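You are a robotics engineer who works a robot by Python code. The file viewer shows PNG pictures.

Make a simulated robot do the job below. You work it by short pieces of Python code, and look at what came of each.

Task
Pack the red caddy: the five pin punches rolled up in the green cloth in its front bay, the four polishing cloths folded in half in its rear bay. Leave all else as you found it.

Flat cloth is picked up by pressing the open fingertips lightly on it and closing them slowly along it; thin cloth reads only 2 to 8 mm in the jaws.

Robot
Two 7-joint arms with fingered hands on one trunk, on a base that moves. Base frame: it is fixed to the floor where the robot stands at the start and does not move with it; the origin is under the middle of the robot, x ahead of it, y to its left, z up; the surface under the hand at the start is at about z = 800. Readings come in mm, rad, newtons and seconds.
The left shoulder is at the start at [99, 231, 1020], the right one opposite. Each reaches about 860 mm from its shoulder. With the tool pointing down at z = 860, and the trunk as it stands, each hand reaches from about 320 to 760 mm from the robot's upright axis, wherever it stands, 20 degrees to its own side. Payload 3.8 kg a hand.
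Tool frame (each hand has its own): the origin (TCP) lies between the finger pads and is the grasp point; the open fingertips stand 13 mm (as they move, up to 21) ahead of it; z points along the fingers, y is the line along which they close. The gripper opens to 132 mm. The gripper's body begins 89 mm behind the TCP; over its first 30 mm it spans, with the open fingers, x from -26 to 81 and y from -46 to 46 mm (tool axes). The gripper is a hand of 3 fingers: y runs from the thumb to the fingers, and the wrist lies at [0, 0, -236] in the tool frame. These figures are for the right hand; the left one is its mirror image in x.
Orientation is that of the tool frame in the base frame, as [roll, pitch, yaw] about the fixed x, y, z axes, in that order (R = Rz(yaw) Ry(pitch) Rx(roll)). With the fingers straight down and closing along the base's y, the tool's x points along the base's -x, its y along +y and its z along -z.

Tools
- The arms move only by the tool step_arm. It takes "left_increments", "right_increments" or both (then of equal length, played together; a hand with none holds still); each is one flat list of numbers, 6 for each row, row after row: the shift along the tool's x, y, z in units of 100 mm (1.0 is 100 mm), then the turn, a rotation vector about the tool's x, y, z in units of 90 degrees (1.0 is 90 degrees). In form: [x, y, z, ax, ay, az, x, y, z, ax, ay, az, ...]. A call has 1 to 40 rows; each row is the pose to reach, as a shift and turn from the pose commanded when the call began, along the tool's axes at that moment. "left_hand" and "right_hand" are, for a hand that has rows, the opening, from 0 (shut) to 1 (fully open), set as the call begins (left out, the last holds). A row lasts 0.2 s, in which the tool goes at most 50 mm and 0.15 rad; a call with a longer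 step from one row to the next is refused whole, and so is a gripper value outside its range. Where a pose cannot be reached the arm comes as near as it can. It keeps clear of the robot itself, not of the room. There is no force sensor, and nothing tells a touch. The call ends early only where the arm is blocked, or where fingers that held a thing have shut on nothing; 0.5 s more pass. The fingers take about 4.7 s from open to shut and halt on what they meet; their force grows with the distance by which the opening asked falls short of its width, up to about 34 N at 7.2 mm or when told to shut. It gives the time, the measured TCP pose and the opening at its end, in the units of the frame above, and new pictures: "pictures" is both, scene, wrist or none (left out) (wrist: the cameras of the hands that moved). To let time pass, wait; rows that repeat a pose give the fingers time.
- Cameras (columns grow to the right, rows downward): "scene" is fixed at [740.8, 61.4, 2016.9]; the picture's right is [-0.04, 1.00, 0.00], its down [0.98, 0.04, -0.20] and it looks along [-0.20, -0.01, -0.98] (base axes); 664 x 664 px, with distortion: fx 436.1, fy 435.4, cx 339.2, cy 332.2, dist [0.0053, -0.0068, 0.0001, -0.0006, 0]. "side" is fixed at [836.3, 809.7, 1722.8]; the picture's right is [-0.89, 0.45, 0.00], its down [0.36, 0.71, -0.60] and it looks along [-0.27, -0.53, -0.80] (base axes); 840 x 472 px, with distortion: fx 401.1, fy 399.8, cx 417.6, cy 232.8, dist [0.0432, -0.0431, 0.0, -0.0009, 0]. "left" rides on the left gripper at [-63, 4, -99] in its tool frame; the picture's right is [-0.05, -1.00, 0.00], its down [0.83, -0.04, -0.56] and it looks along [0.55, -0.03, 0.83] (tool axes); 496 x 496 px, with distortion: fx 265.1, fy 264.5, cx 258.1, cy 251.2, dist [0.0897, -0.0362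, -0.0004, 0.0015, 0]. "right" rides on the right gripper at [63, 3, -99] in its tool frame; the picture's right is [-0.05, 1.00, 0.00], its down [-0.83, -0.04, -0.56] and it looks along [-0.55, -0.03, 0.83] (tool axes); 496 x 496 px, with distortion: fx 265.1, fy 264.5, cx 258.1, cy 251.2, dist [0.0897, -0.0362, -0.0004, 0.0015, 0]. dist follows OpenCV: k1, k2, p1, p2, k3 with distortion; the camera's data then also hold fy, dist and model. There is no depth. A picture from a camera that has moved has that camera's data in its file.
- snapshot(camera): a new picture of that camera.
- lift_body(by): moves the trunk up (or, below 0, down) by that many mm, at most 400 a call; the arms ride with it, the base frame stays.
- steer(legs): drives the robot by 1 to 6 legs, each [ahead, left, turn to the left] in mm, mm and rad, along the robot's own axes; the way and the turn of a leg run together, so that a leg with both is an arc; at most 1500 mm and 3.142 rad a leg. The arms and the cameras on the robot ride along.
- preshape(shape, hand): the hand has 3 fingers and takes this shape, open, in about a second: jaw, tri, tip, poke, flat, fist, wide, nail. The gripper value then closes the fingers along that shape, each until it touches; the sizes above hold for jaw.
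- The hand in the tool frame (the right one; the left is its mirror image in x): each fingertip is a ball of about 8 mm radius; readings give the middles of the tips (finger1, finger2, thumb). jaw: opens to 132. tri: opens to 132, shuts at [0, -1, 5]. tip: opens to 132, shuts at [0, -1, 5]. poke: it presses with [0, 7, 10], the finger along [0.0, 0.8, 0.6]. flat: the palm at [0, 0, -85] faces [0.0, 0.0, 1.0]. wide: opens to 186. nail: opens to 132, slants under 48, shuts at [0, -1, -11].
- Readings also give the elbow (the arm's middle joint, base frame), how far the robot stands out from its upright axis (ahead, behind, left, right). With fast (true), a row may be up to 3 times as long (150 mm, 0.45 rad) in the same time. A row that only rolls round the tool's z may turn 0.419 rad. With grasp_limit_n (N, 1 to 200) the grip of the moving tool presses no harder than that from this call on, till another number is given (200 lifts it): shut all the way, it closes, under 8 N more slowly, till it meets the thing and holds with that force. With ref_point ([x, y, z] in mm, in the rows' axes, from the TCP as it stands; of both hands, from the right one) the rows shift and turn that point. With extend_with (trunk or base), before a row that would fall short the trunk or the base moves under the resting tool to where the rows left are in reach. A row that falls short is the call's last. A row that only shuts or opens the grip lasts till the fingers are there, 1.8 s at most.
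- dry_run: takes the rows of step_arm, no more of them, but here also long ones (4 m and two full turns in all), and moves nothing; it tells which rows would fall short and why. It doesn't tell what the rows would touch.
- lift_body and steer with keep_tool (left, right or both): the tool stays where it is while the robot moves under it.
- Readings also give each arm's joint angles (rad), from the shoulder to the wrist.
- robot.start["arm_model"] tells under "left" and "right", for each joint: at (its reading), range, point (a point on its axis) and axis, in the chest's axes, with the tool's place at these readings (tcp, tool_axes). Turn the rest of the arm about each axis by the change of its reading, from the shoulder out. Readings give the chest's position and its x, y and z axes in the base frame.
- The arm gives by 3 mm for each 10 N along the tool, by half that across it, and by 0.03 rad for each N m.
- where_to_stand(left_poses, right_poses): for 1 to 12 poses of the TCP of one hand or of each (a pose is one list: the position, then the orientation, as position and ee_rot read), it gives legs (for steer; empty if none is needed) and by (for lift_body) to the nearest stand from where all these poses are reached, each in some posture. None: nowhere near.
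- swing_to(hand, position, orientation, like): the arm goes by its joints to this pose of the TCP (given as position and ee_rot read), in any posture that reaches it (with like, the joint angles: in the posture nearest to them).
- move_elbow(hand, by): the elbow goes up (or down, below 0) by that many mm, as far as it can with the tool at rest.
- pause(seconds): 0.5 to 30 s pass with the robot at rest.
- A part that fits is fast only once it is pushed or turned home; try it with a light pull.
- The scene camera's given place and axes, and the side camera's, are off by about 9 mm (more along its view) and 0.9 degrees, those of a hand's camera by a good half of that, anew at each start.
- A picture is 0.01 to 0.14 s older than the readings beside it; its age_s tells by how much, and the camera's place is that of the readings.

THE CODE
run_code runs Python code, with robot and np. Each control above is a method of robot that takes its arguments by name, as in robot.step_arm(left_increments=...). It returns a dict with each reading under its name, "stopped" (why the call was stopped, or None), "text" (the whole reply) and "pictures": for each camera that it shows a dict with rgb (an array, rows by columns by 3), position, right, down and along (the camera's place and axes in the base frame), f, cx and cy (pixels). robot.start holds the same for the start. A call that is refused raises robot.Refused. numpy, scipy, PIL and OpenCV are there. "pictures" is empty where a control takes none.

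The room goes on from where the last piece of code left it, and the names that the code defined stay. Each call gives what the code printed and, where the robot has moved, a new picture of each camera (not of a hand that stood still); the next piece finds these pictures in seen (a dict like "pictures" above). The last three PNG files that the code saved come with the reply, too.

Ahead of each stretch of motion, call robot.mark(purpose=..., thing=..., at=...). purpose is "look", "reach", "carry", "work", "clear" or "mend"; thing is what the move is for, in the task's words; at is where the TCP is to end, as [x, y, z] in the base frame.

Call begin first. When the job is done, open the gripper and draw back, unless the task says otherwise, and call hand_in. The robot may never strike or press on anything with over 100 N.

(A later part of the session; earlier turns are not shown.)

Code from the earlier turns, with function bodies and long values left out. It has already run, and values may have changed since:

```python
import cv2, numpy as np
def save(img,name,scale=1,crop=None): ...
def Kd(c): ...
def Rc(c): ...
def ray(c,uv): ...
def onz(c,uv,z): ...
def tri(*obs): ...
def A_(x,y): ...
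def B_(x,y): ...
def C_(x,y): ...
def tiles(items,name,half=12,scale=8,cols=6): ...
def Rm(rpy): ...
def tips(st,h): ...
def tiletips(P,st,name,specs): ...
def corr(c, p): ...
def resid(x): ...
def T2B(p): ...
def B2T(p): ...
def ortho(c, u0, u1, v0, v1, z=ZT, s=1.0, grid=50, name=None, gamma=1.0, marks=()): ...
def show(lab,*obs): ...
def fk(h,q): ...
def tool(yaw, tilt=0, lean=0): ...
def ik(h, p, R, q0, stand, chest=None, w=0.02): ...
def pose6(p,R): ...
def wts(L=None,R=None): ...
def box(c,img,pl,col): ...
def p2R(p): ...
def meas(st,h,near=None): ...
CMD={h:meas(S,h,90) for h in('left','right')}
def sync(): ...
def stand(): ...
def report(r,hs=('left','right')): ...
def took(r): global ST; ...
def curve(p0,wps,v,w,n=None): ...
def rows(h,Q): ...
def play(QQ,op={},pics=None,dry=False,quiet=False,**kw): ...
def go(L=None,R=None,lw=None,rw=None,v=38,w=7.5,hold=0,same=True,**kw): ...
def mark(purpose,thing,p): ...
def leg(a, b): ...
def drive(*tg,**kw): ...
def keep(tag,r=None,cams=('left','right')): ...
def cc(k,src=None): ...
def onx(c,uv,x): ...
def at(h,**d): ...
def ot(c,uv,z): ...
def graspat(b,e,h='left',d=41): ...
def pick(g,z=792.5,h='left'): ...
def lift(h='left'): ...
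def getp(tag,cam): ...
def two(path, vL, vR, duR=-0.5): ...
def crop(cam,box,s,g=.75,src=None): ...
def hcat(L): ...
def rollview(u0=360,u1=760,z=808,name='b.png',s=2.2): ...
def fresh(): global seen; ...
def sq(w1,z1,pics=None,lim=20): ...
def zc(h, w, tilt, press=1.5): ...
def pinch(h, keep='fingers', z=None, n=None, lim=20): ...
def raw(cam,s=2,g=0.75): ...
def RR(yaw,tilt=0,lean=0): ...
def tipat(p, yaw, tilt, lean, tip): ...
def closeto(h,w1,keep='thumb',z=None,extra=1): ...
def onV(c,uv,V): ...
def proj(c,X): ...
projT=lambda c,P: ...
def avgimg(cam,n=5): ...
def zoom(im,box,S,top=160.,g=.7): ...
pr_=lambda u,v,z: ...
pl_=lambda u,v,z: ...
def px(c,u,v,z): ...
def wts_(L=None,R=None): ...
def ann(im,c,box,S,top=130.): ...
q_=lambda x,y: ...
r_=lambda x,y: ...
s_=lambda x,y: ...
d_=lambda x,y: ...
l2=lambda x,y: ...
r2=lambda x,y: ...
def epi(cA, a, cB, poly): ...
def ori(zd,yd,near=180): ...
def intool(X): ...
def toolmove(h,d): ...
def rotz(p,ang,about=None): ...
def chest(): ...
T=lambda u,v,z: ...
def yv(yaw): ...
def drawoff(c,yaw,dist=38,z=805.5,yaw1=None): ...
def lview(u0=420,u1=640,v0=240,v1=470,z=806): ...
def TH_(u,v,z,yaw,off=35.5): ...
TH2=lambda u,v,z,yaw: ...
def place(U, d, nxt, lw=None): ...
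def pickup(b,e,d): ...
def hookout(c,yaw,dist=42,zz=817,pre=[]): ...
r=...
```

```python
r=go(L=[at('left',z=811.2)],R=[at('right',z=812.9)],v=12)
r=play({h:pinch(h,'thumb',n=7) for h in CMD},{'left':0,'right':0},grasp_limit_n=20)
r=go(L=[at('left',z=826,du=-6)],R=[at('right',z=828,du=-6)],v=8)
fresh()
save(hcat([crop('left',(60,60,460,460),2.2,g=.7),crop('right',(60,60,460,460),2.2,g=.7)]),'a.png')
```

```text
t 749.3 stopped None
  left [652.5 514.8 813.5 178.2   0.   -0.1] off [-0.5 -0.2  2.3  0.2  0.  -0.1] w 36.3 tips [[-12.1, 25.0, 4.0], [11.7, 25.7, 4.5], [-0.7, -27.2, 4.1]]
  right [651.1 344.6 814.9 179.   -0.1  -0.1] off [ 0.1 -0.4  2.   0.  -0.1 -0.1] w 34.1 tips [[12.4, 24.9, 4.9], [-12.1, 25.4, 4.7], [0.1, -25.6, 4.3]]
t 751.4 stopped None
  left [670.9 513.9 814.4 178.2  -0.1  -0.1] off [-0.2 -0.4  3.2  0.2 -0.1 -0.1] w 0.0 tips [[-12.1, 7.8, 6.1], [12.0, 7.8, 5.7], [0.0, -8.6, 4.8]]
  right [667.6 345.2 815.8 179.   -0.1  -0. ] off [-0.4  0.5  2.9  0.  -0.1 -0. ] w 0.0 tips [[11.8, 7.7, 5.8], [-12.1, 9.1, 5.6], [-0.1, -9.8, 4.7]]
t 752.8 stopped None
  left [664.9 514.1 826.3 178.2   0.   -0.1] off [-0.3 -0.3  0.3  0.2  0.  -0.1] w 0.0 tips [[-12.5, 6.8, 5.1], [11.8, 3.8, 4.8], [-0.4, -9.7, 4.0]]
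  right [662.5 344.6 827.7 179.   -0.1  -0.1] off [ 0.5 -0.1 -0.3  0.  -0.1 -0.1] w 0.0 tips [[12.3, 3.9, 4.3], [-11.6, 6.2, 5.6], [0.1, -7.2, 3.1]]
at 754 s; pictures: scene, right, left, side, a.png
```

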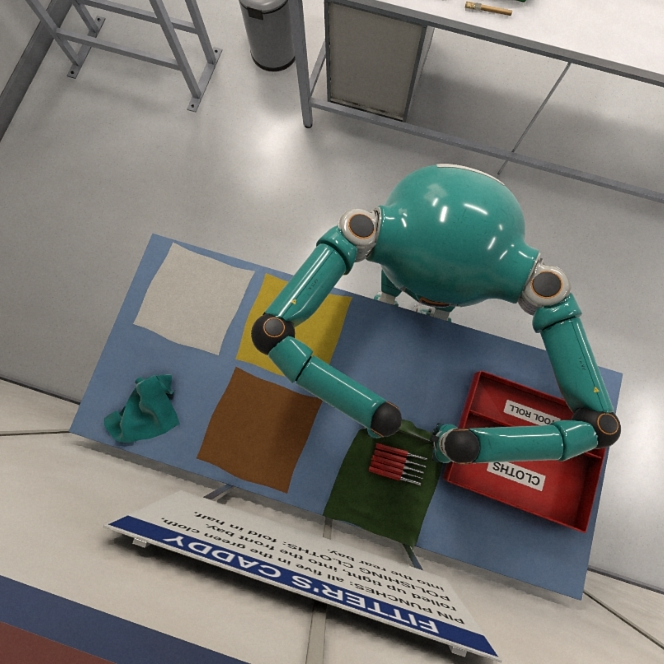

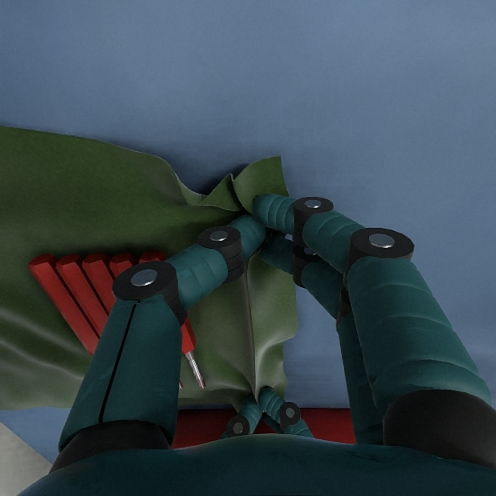

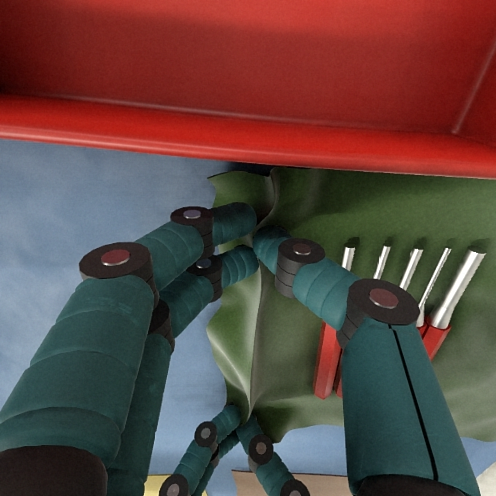

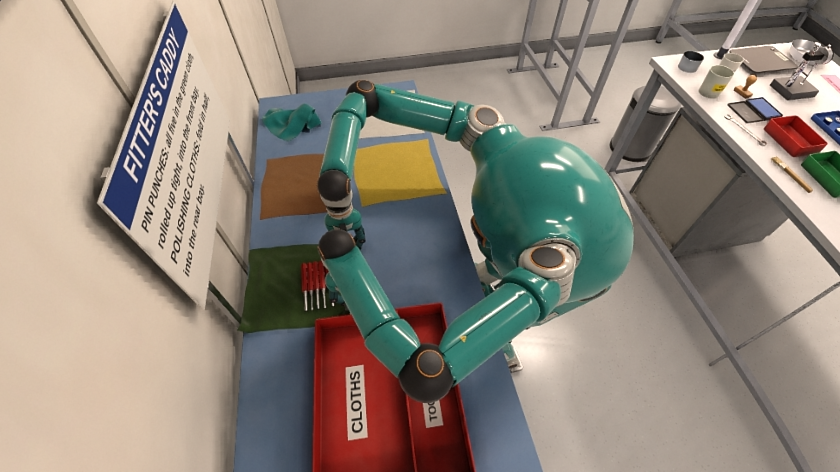

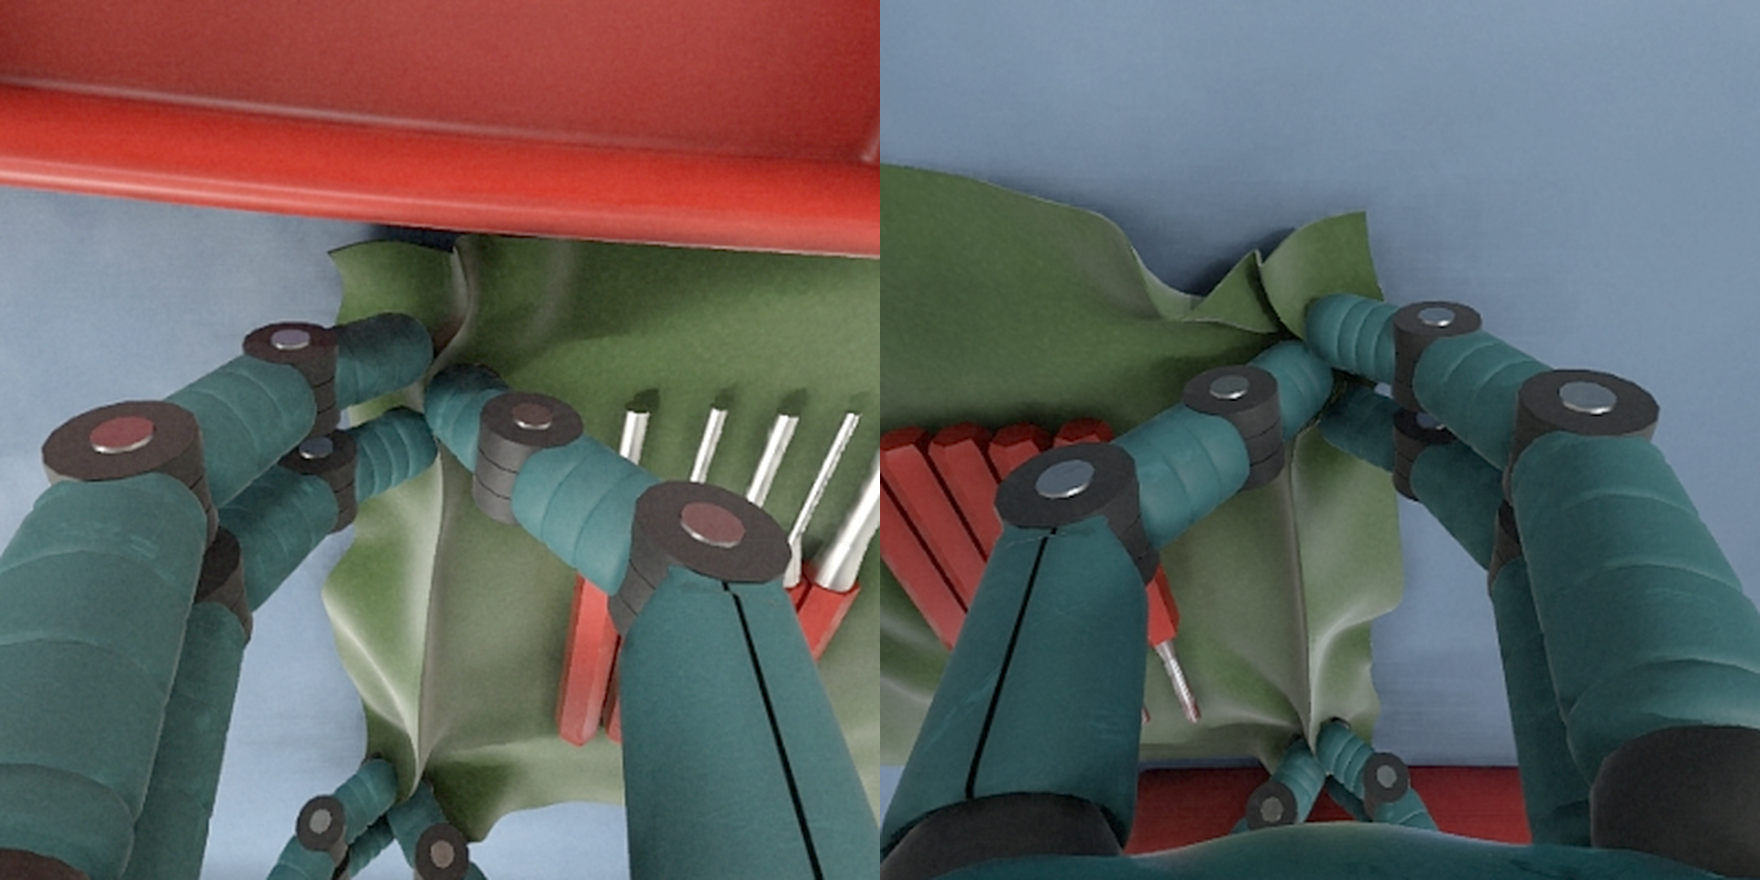

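```python
mark('work','green cloth',(475,496,820))
r=go(L=[(640,510,821,178),(560,499,820,179),(475,496,820,180)],R=[(638,341,823,179),(558,330,822,180),(473,327,822,180)],v=16)
fresh()
save(hcat([crop('left',(60,60,460,460),2.2,g=.7),crop('right',(60,60,460,460),2.2,g=.7)]),'a.png')
save(hcat([ortho(cc('scene'),400,800,240,580,z=802,s=2.2,grid=20,gamma=.7),ortho(cc('side'),400,800,240,580,z=802,s=2.2,grid=20,gamma=.7)]),'b.png')
save(hcat([ortho(cc('left'),420,660,300,560,z=806,s=3.2,grid=20,gamma=.7,marks=[CMD['left'][:2]]),ortho(cc('right'),420,660,260,520,z=806,s=3.2,grid=20,gamma=.7,marks=[CMD['right'][:2]])]),'c.png')
```

```text
t 757.5 stopped None
  left [475.1 495.5 820.6 179.7   0.2   0. ] off [ 0.1 -0.5  0.6 -0.3  0.2  0. ] w 0.0 tips [[-10.9, 5.7, 4.8], [11.8, 3.8, 4.8], [-0.5, -7.4, 3.2]]
  right [473.7 327.1 821.5 179.9  -0.    0.2] off [ 0.7  0.1 -0.5 -0.1 -0.   0.2] w 0.0 tips [[11.6, 3.5, 4.0], [-11.6, 6.2, 5.6], [0.1, -7.2, 3.1]]
at 758 s; pictures: scene, right, left, side, a.png, b.png, c.png
```

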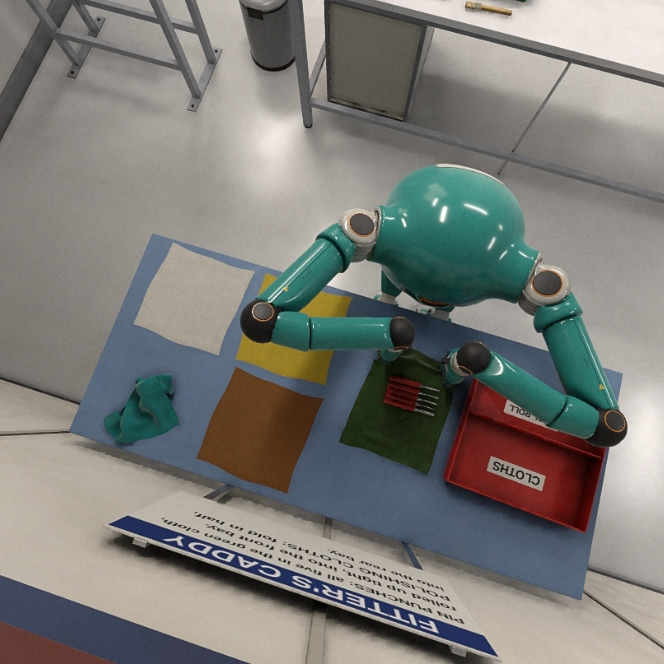

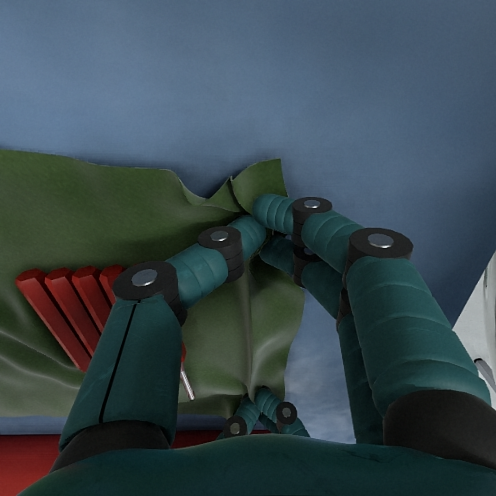

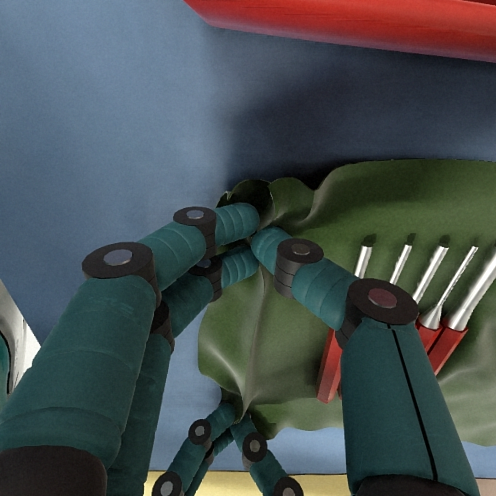

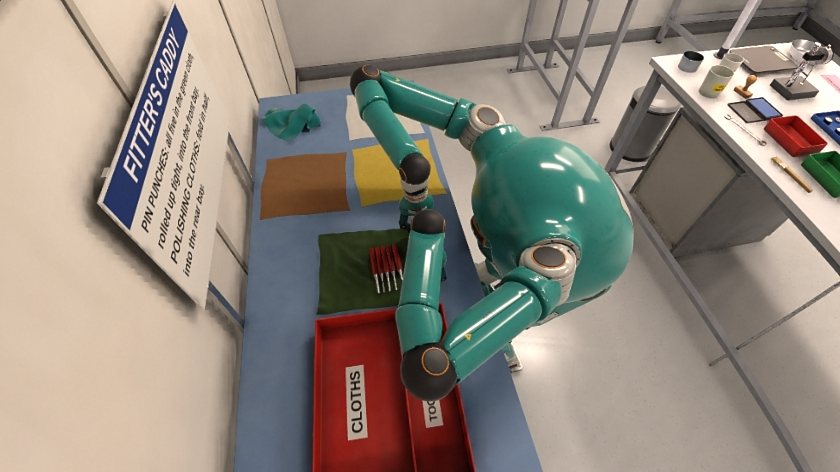

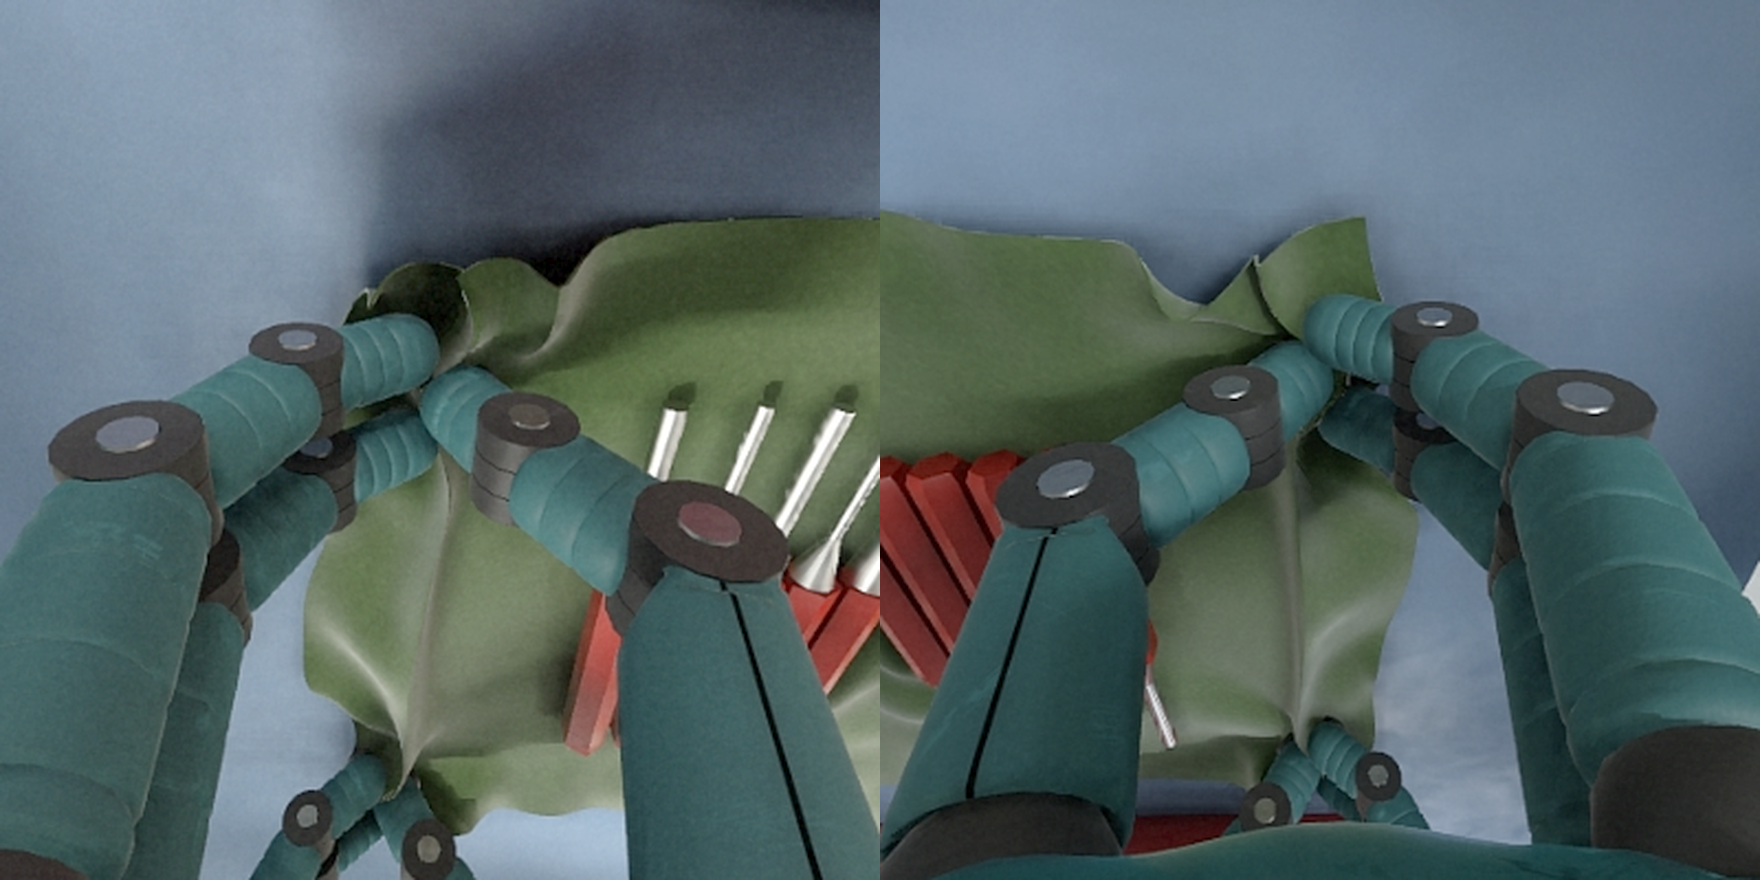

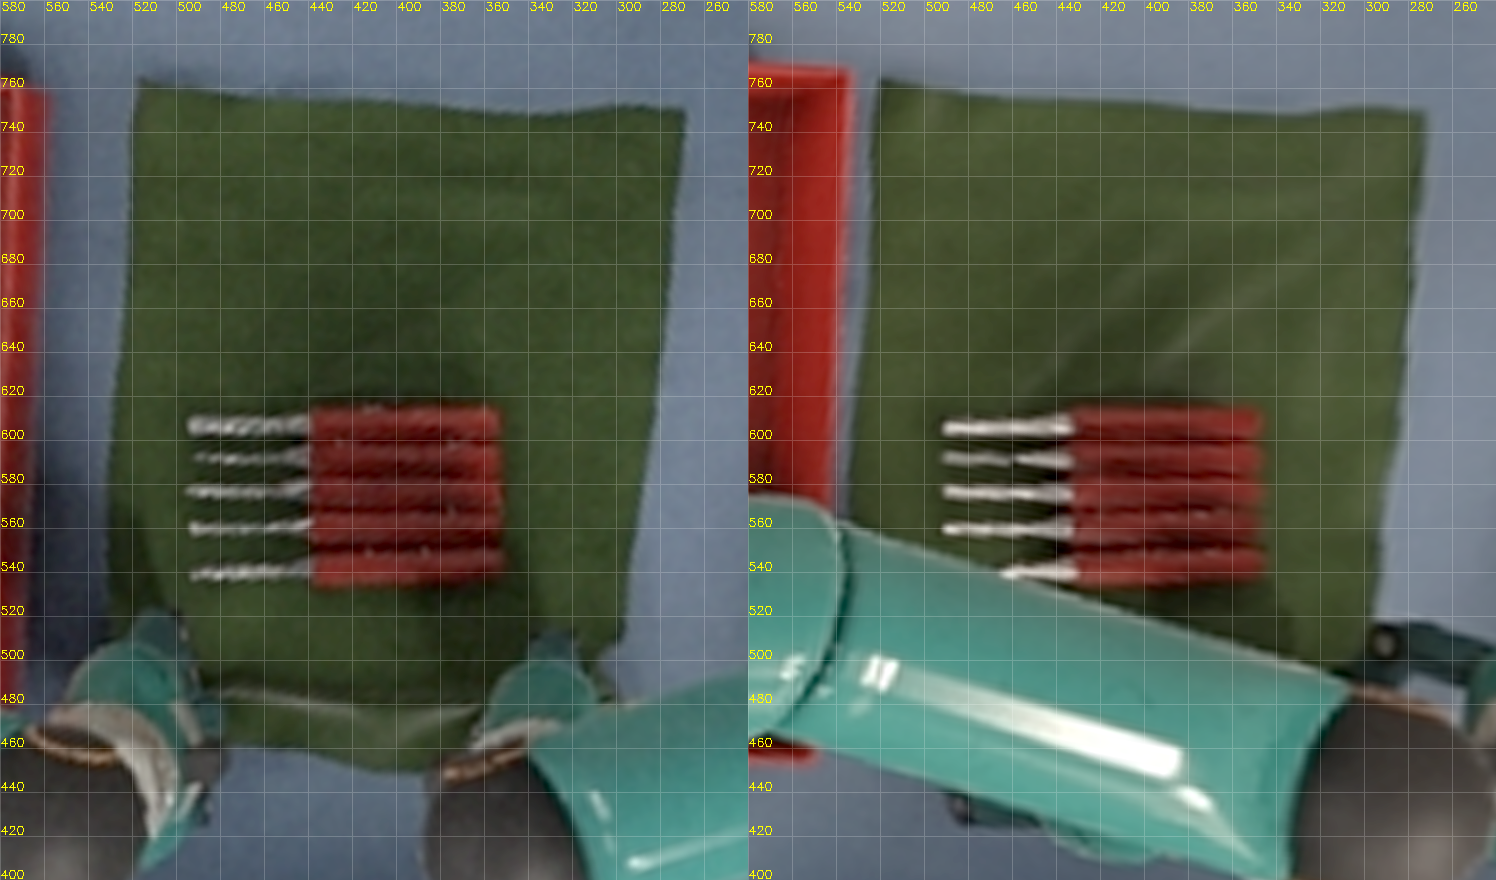

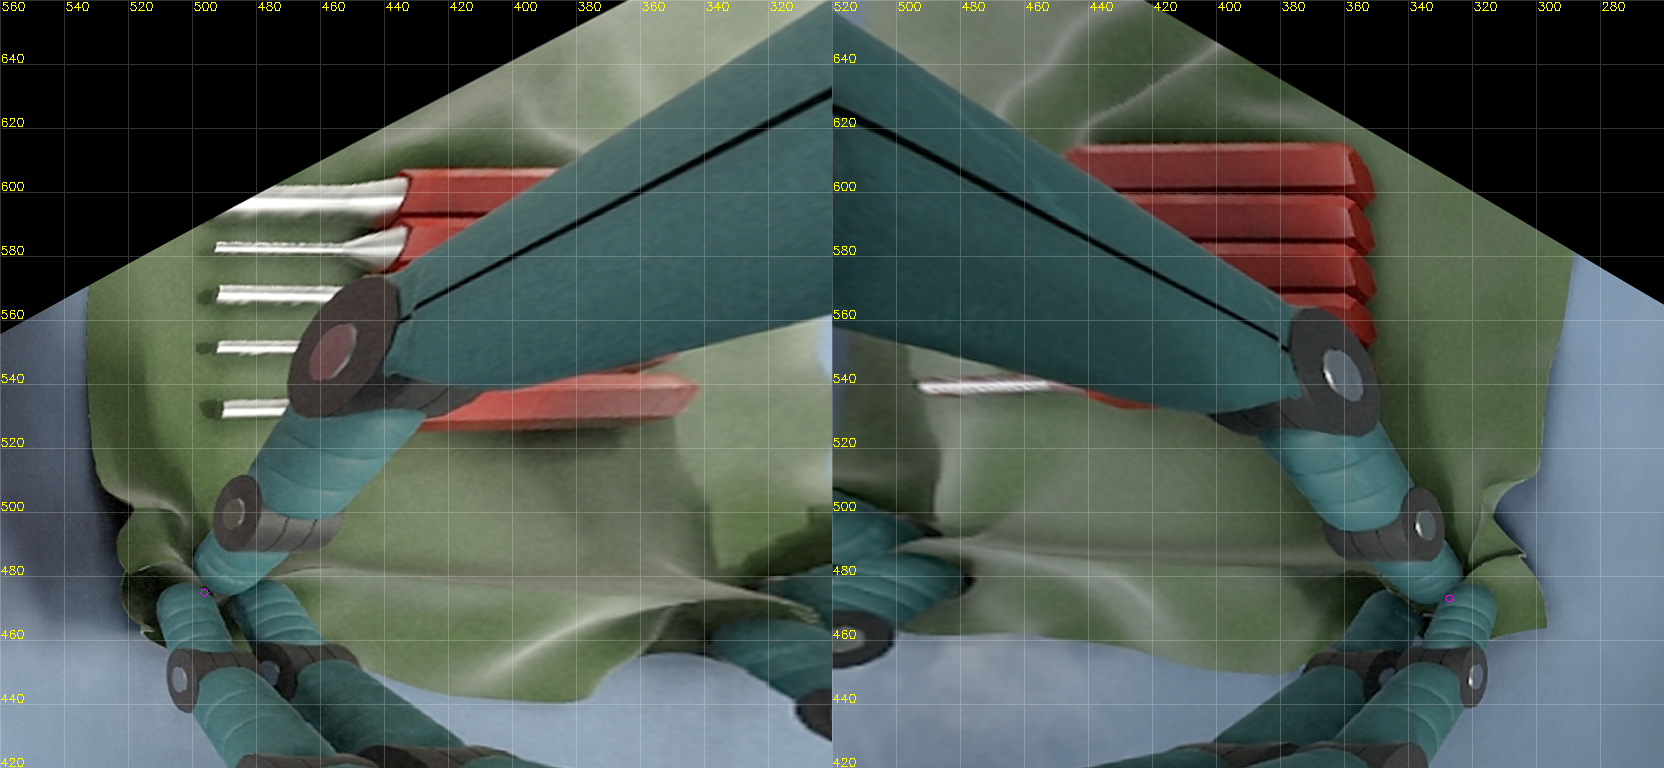

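```python
def rel(path,FL=526,FR=533,ex=5,vL=496,vR=327):
    return [(FL+du,vL,805+hh,180,t) for du,hh,t in path],[(FR+du-ex*np.cos(np.arctan2(hh,8-du)),vR,807+hh+ex*np.sin(np.arctan2(hh,8-du)),180,t) for du,hh,t in path]
Lp,Rp=rel([(-33,36,0),(-8,53,0),(12,63,0),(26,72,2),(34,73,4)])
mark('work','green cloth',Lp[-1])
r=go(L=Lp,R=Rp,v=11)
def bothviews(u0=460,u1=700,z=806):
    fresh()
    save(hcat([crop('left',(100,60,496,460),2.2,g=.7),crop('right',(0,60,400,460),2.2,g=.7)]),'a.png')
    save(hcat([ortho(cc('scene'),440,780,240,580,z=z,s=2.4,grid=20,gamma=.65),ortho(cc('side'),440,780,240,580,z=z,s=2.4,grid=20,gamma=.65)]),'b.png')
bothviews()
```

```text
t 760.4 stopped None
  left [560.1 496.  878.6 179.9   3.9  -0.1] off [ 0.1 -0.   0.6 -0.1 -0.1 -0.1] w 0.0 tips [[-11.5, 4.6, 4.1], [11.8, 3.8, 4.8], [-0.5, -7.4, 3.2]]
  right [569.1 327.4 883.9 180.    4.1  -0.1] off [ 0.4  0.4 -0.8  0.   0.1 -0.1] w 0.0 tips [[11.6, 3.5, 4.0], [-11.6, 6.2, 5.6], [0.5, -5.4, 3.5]]
at 761 s; pictures: scene, right, left, side, a.png, b.png
```

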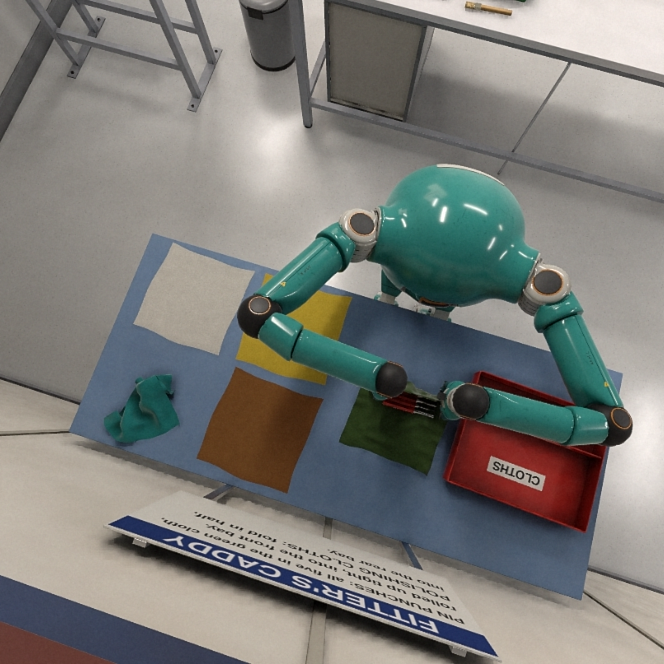

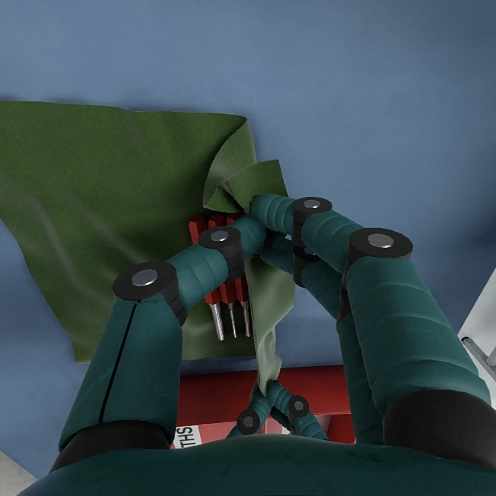

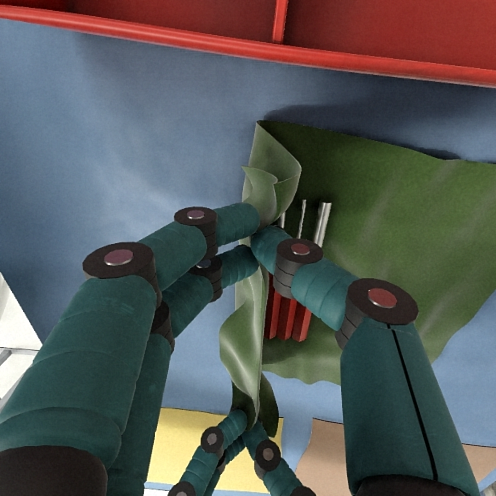

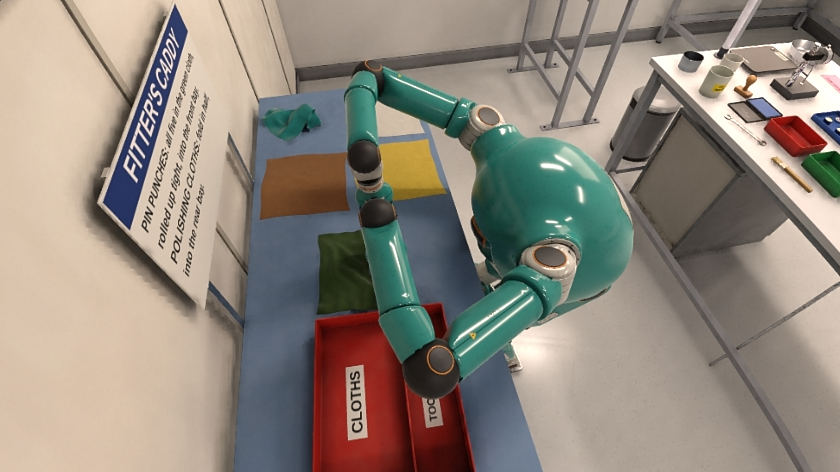

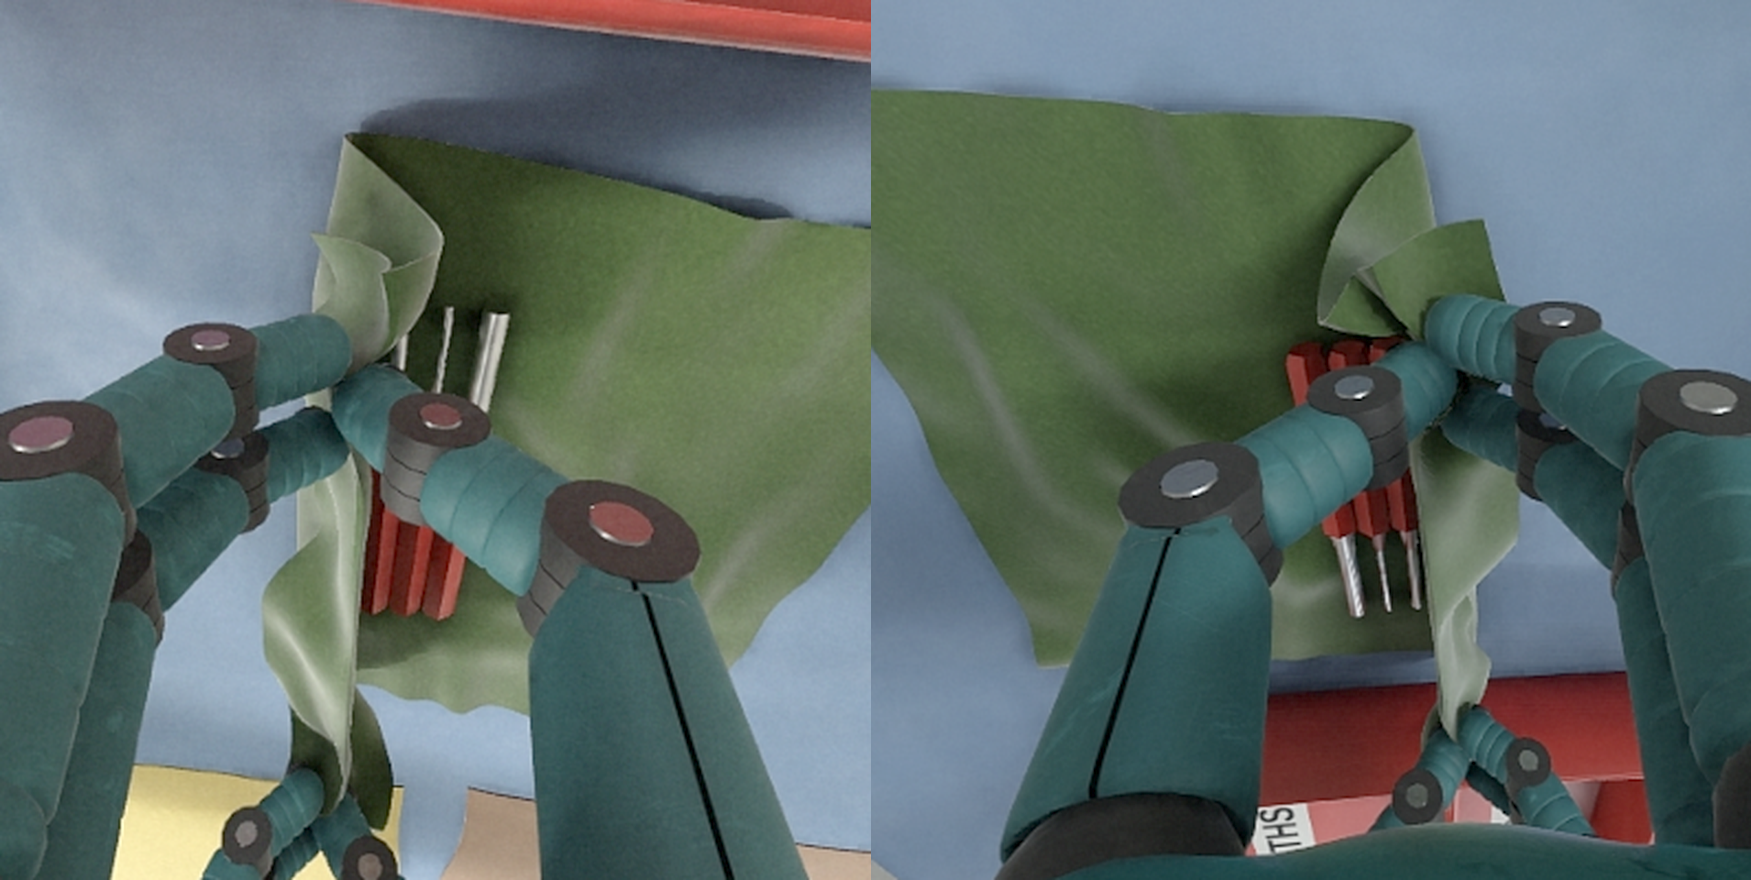

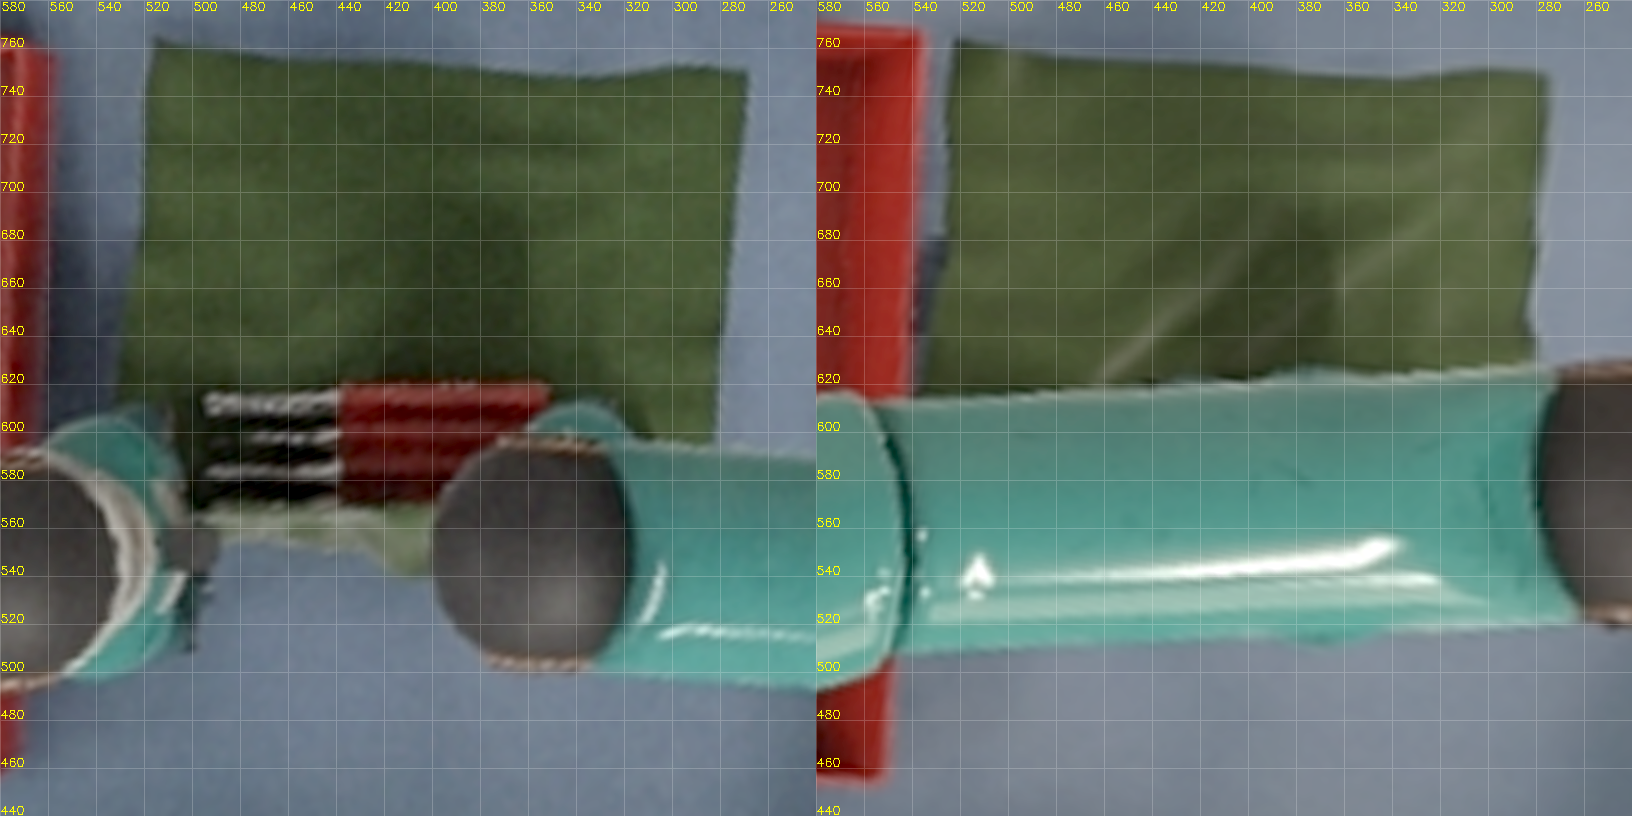

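```python
Lp=[(576,496,873,180,9),(593,496,861,180,16),(603,496,847,180,22),(603,496,836,180,25)]
Rp=[(586,327,878,180,9),(603,327,865,180,16),(612,327,850,180,22),(611,327,838,180,25)]
mark('work','green cloth',Lp[-1])
r=go(L=Lp,R=Rp,v=11)
bothviews()
```

```text
t 762.7 stopped None
  left [603.4 495.3 836.2 179.7  25.1  -0.3] off [ 0.4 -0.7  0.2 -0.3  0.1 -0.3] w 0.0 tips [[-11.5, 4.6, 4.1], [11.8, 3.8, 4.8], [-0.5, -7.4, 3.2]]
  right [611.8 327.3 837.6 180.   24.9  -0.1] off [ 0.8  0.3 -0.4  0.  -0.1 -0.1] w 0.0 tips [[11.6, 3.5, 4.0], [-11.6, 6.2, 5.6], [0.5, -5.4, 3.5]]
at 763 s; pictures: scene, right, left, side, a.png, b.png
```

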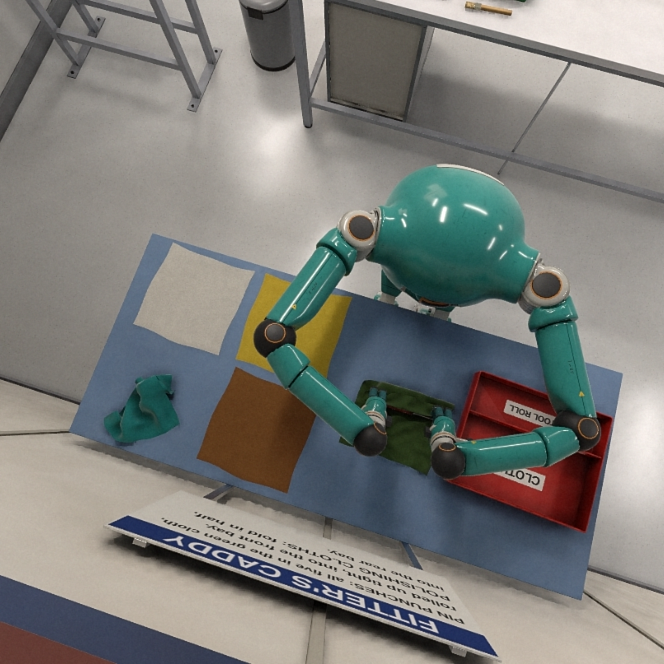

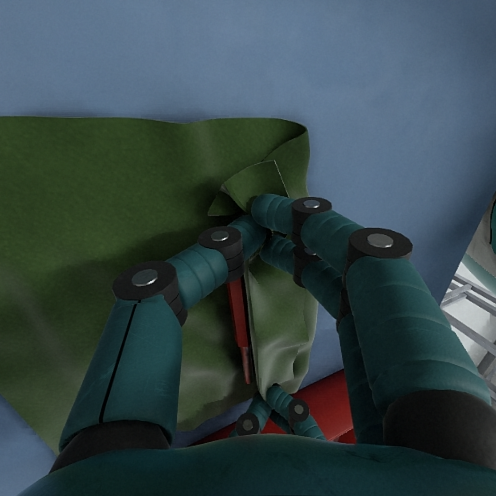

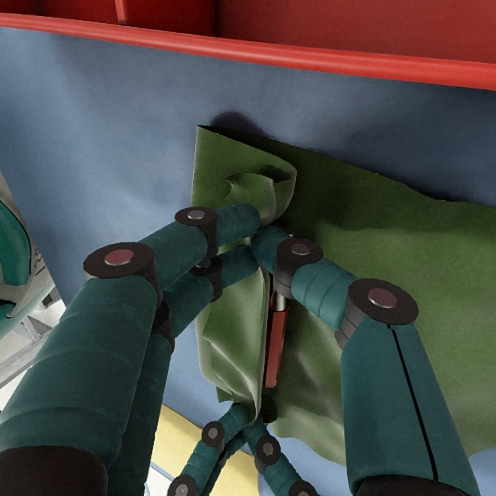

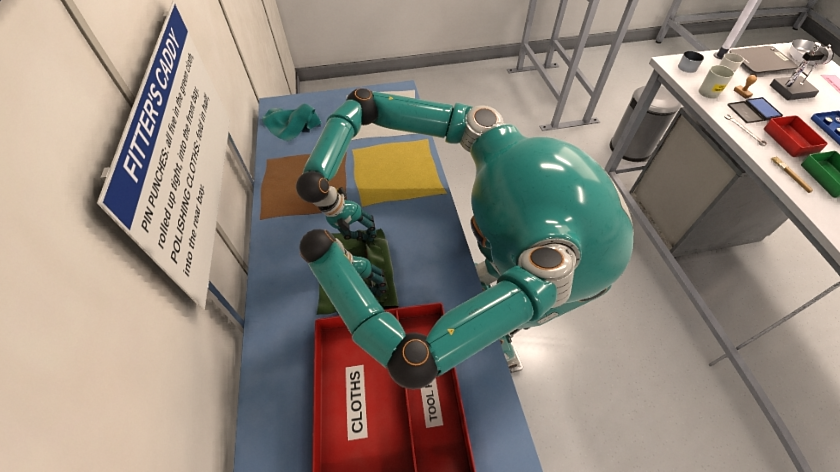

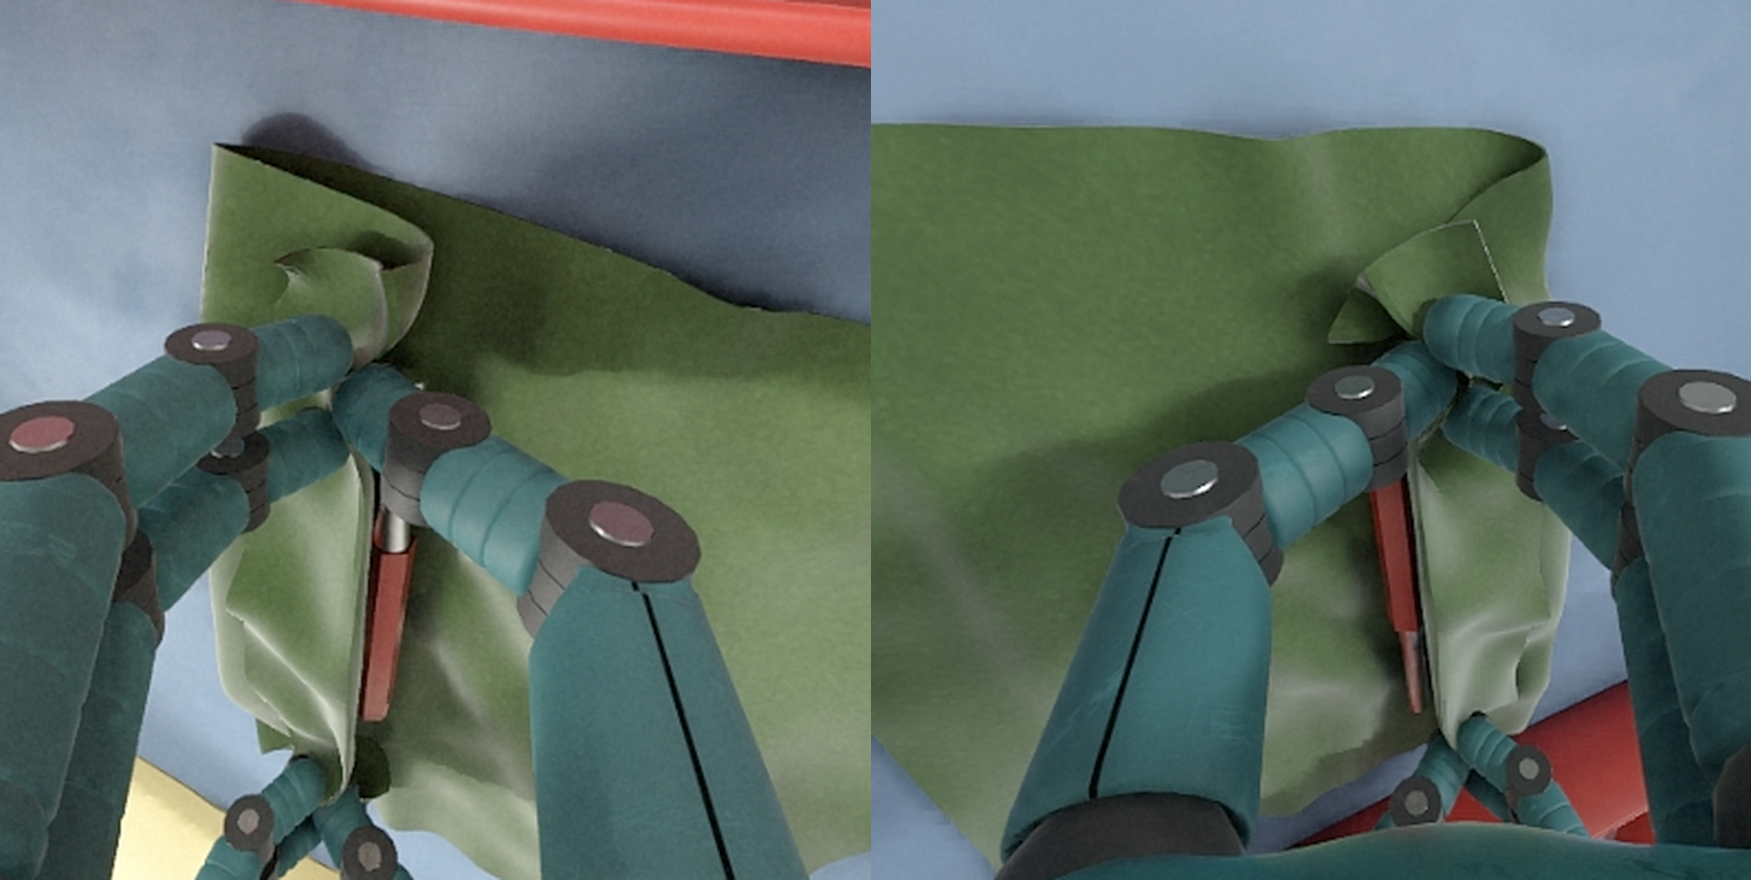

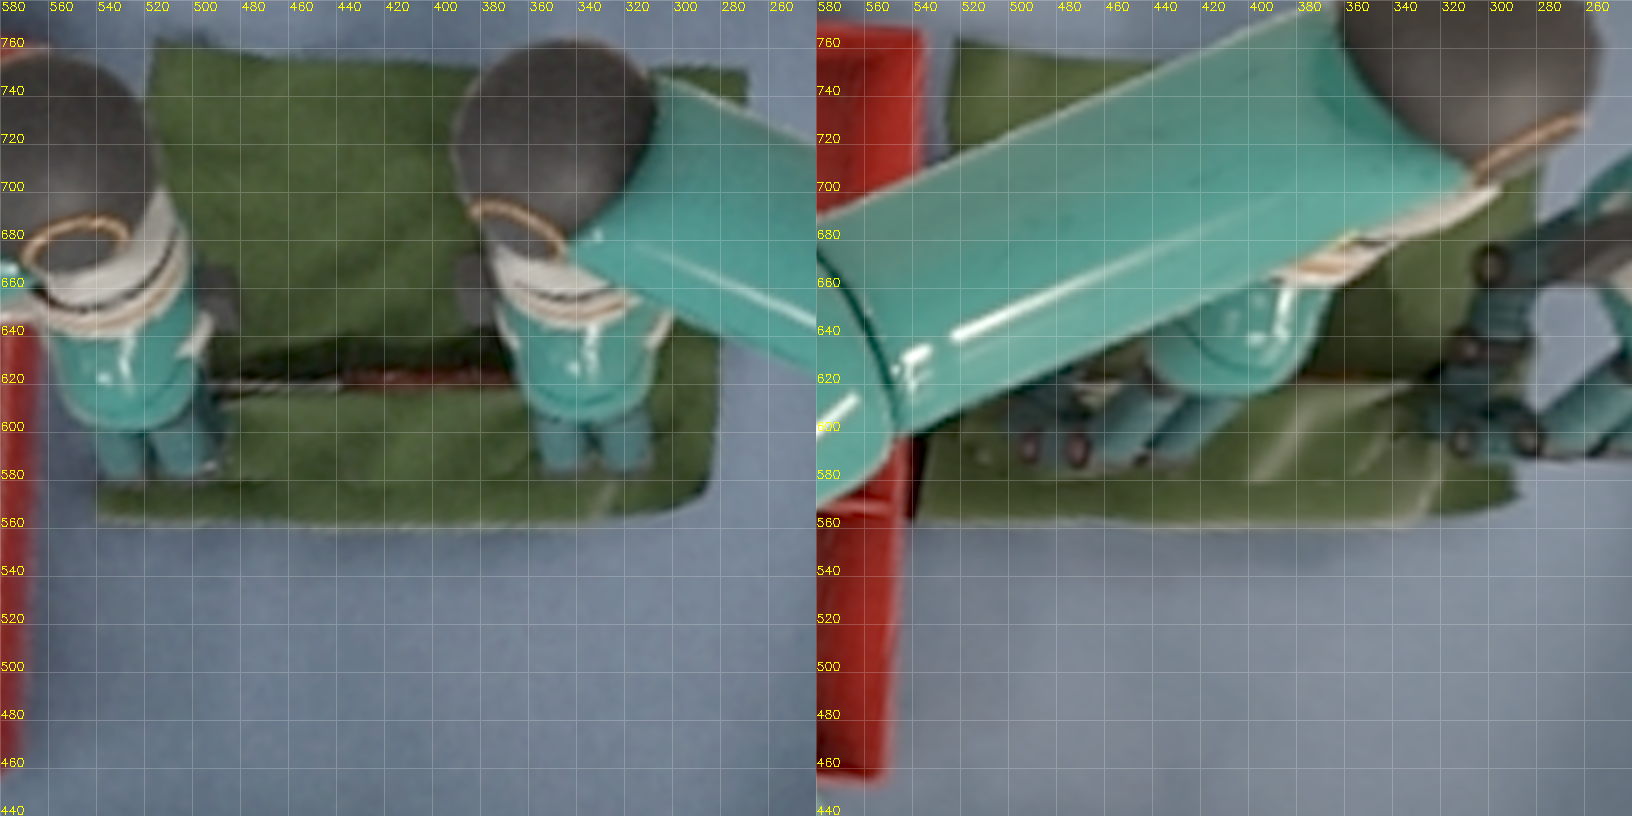

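```python
mark('work','green cloth',(660,496,840))
r=go(L=[at('left',du=7,dz=1)],R=[at('right',du=7,dz=1)],lw=22,rw=22,v=3,hold=1,quiet=True)
r=go(L=[(630,496,834,180,20),(660,496,832,180,12),(690,496,860,180,3)],R=[(638,327,836,180,20),(668,327,834,180,12),(698,327,862,180,3)],v=12)
bothviews()
```

```text
t 766.4 stopped None
  left [689.8 496.2 860.9 179.8   3.3   0. ] off [-0.2  0.2  0.9 -0.2  0.3  0. ] w 22.9 tips [[-12.3, 19.4, 5.6], [11.8, 18.7, 5.5], [0.5, -19.7, 3.2]]
  right [698.4 327.  862.  180.2   3.1  -0.1] off [ 0.4  0.   0.   0.2  0.1 -0.1] w 22.3 tips [[12.0, 19.6, 5.1], [-12.1, 19.2, 5.5], [0.1, -19.7, 4.2]]
at 766 s; pictures: scene, right, left, side, a.png, b.png
```

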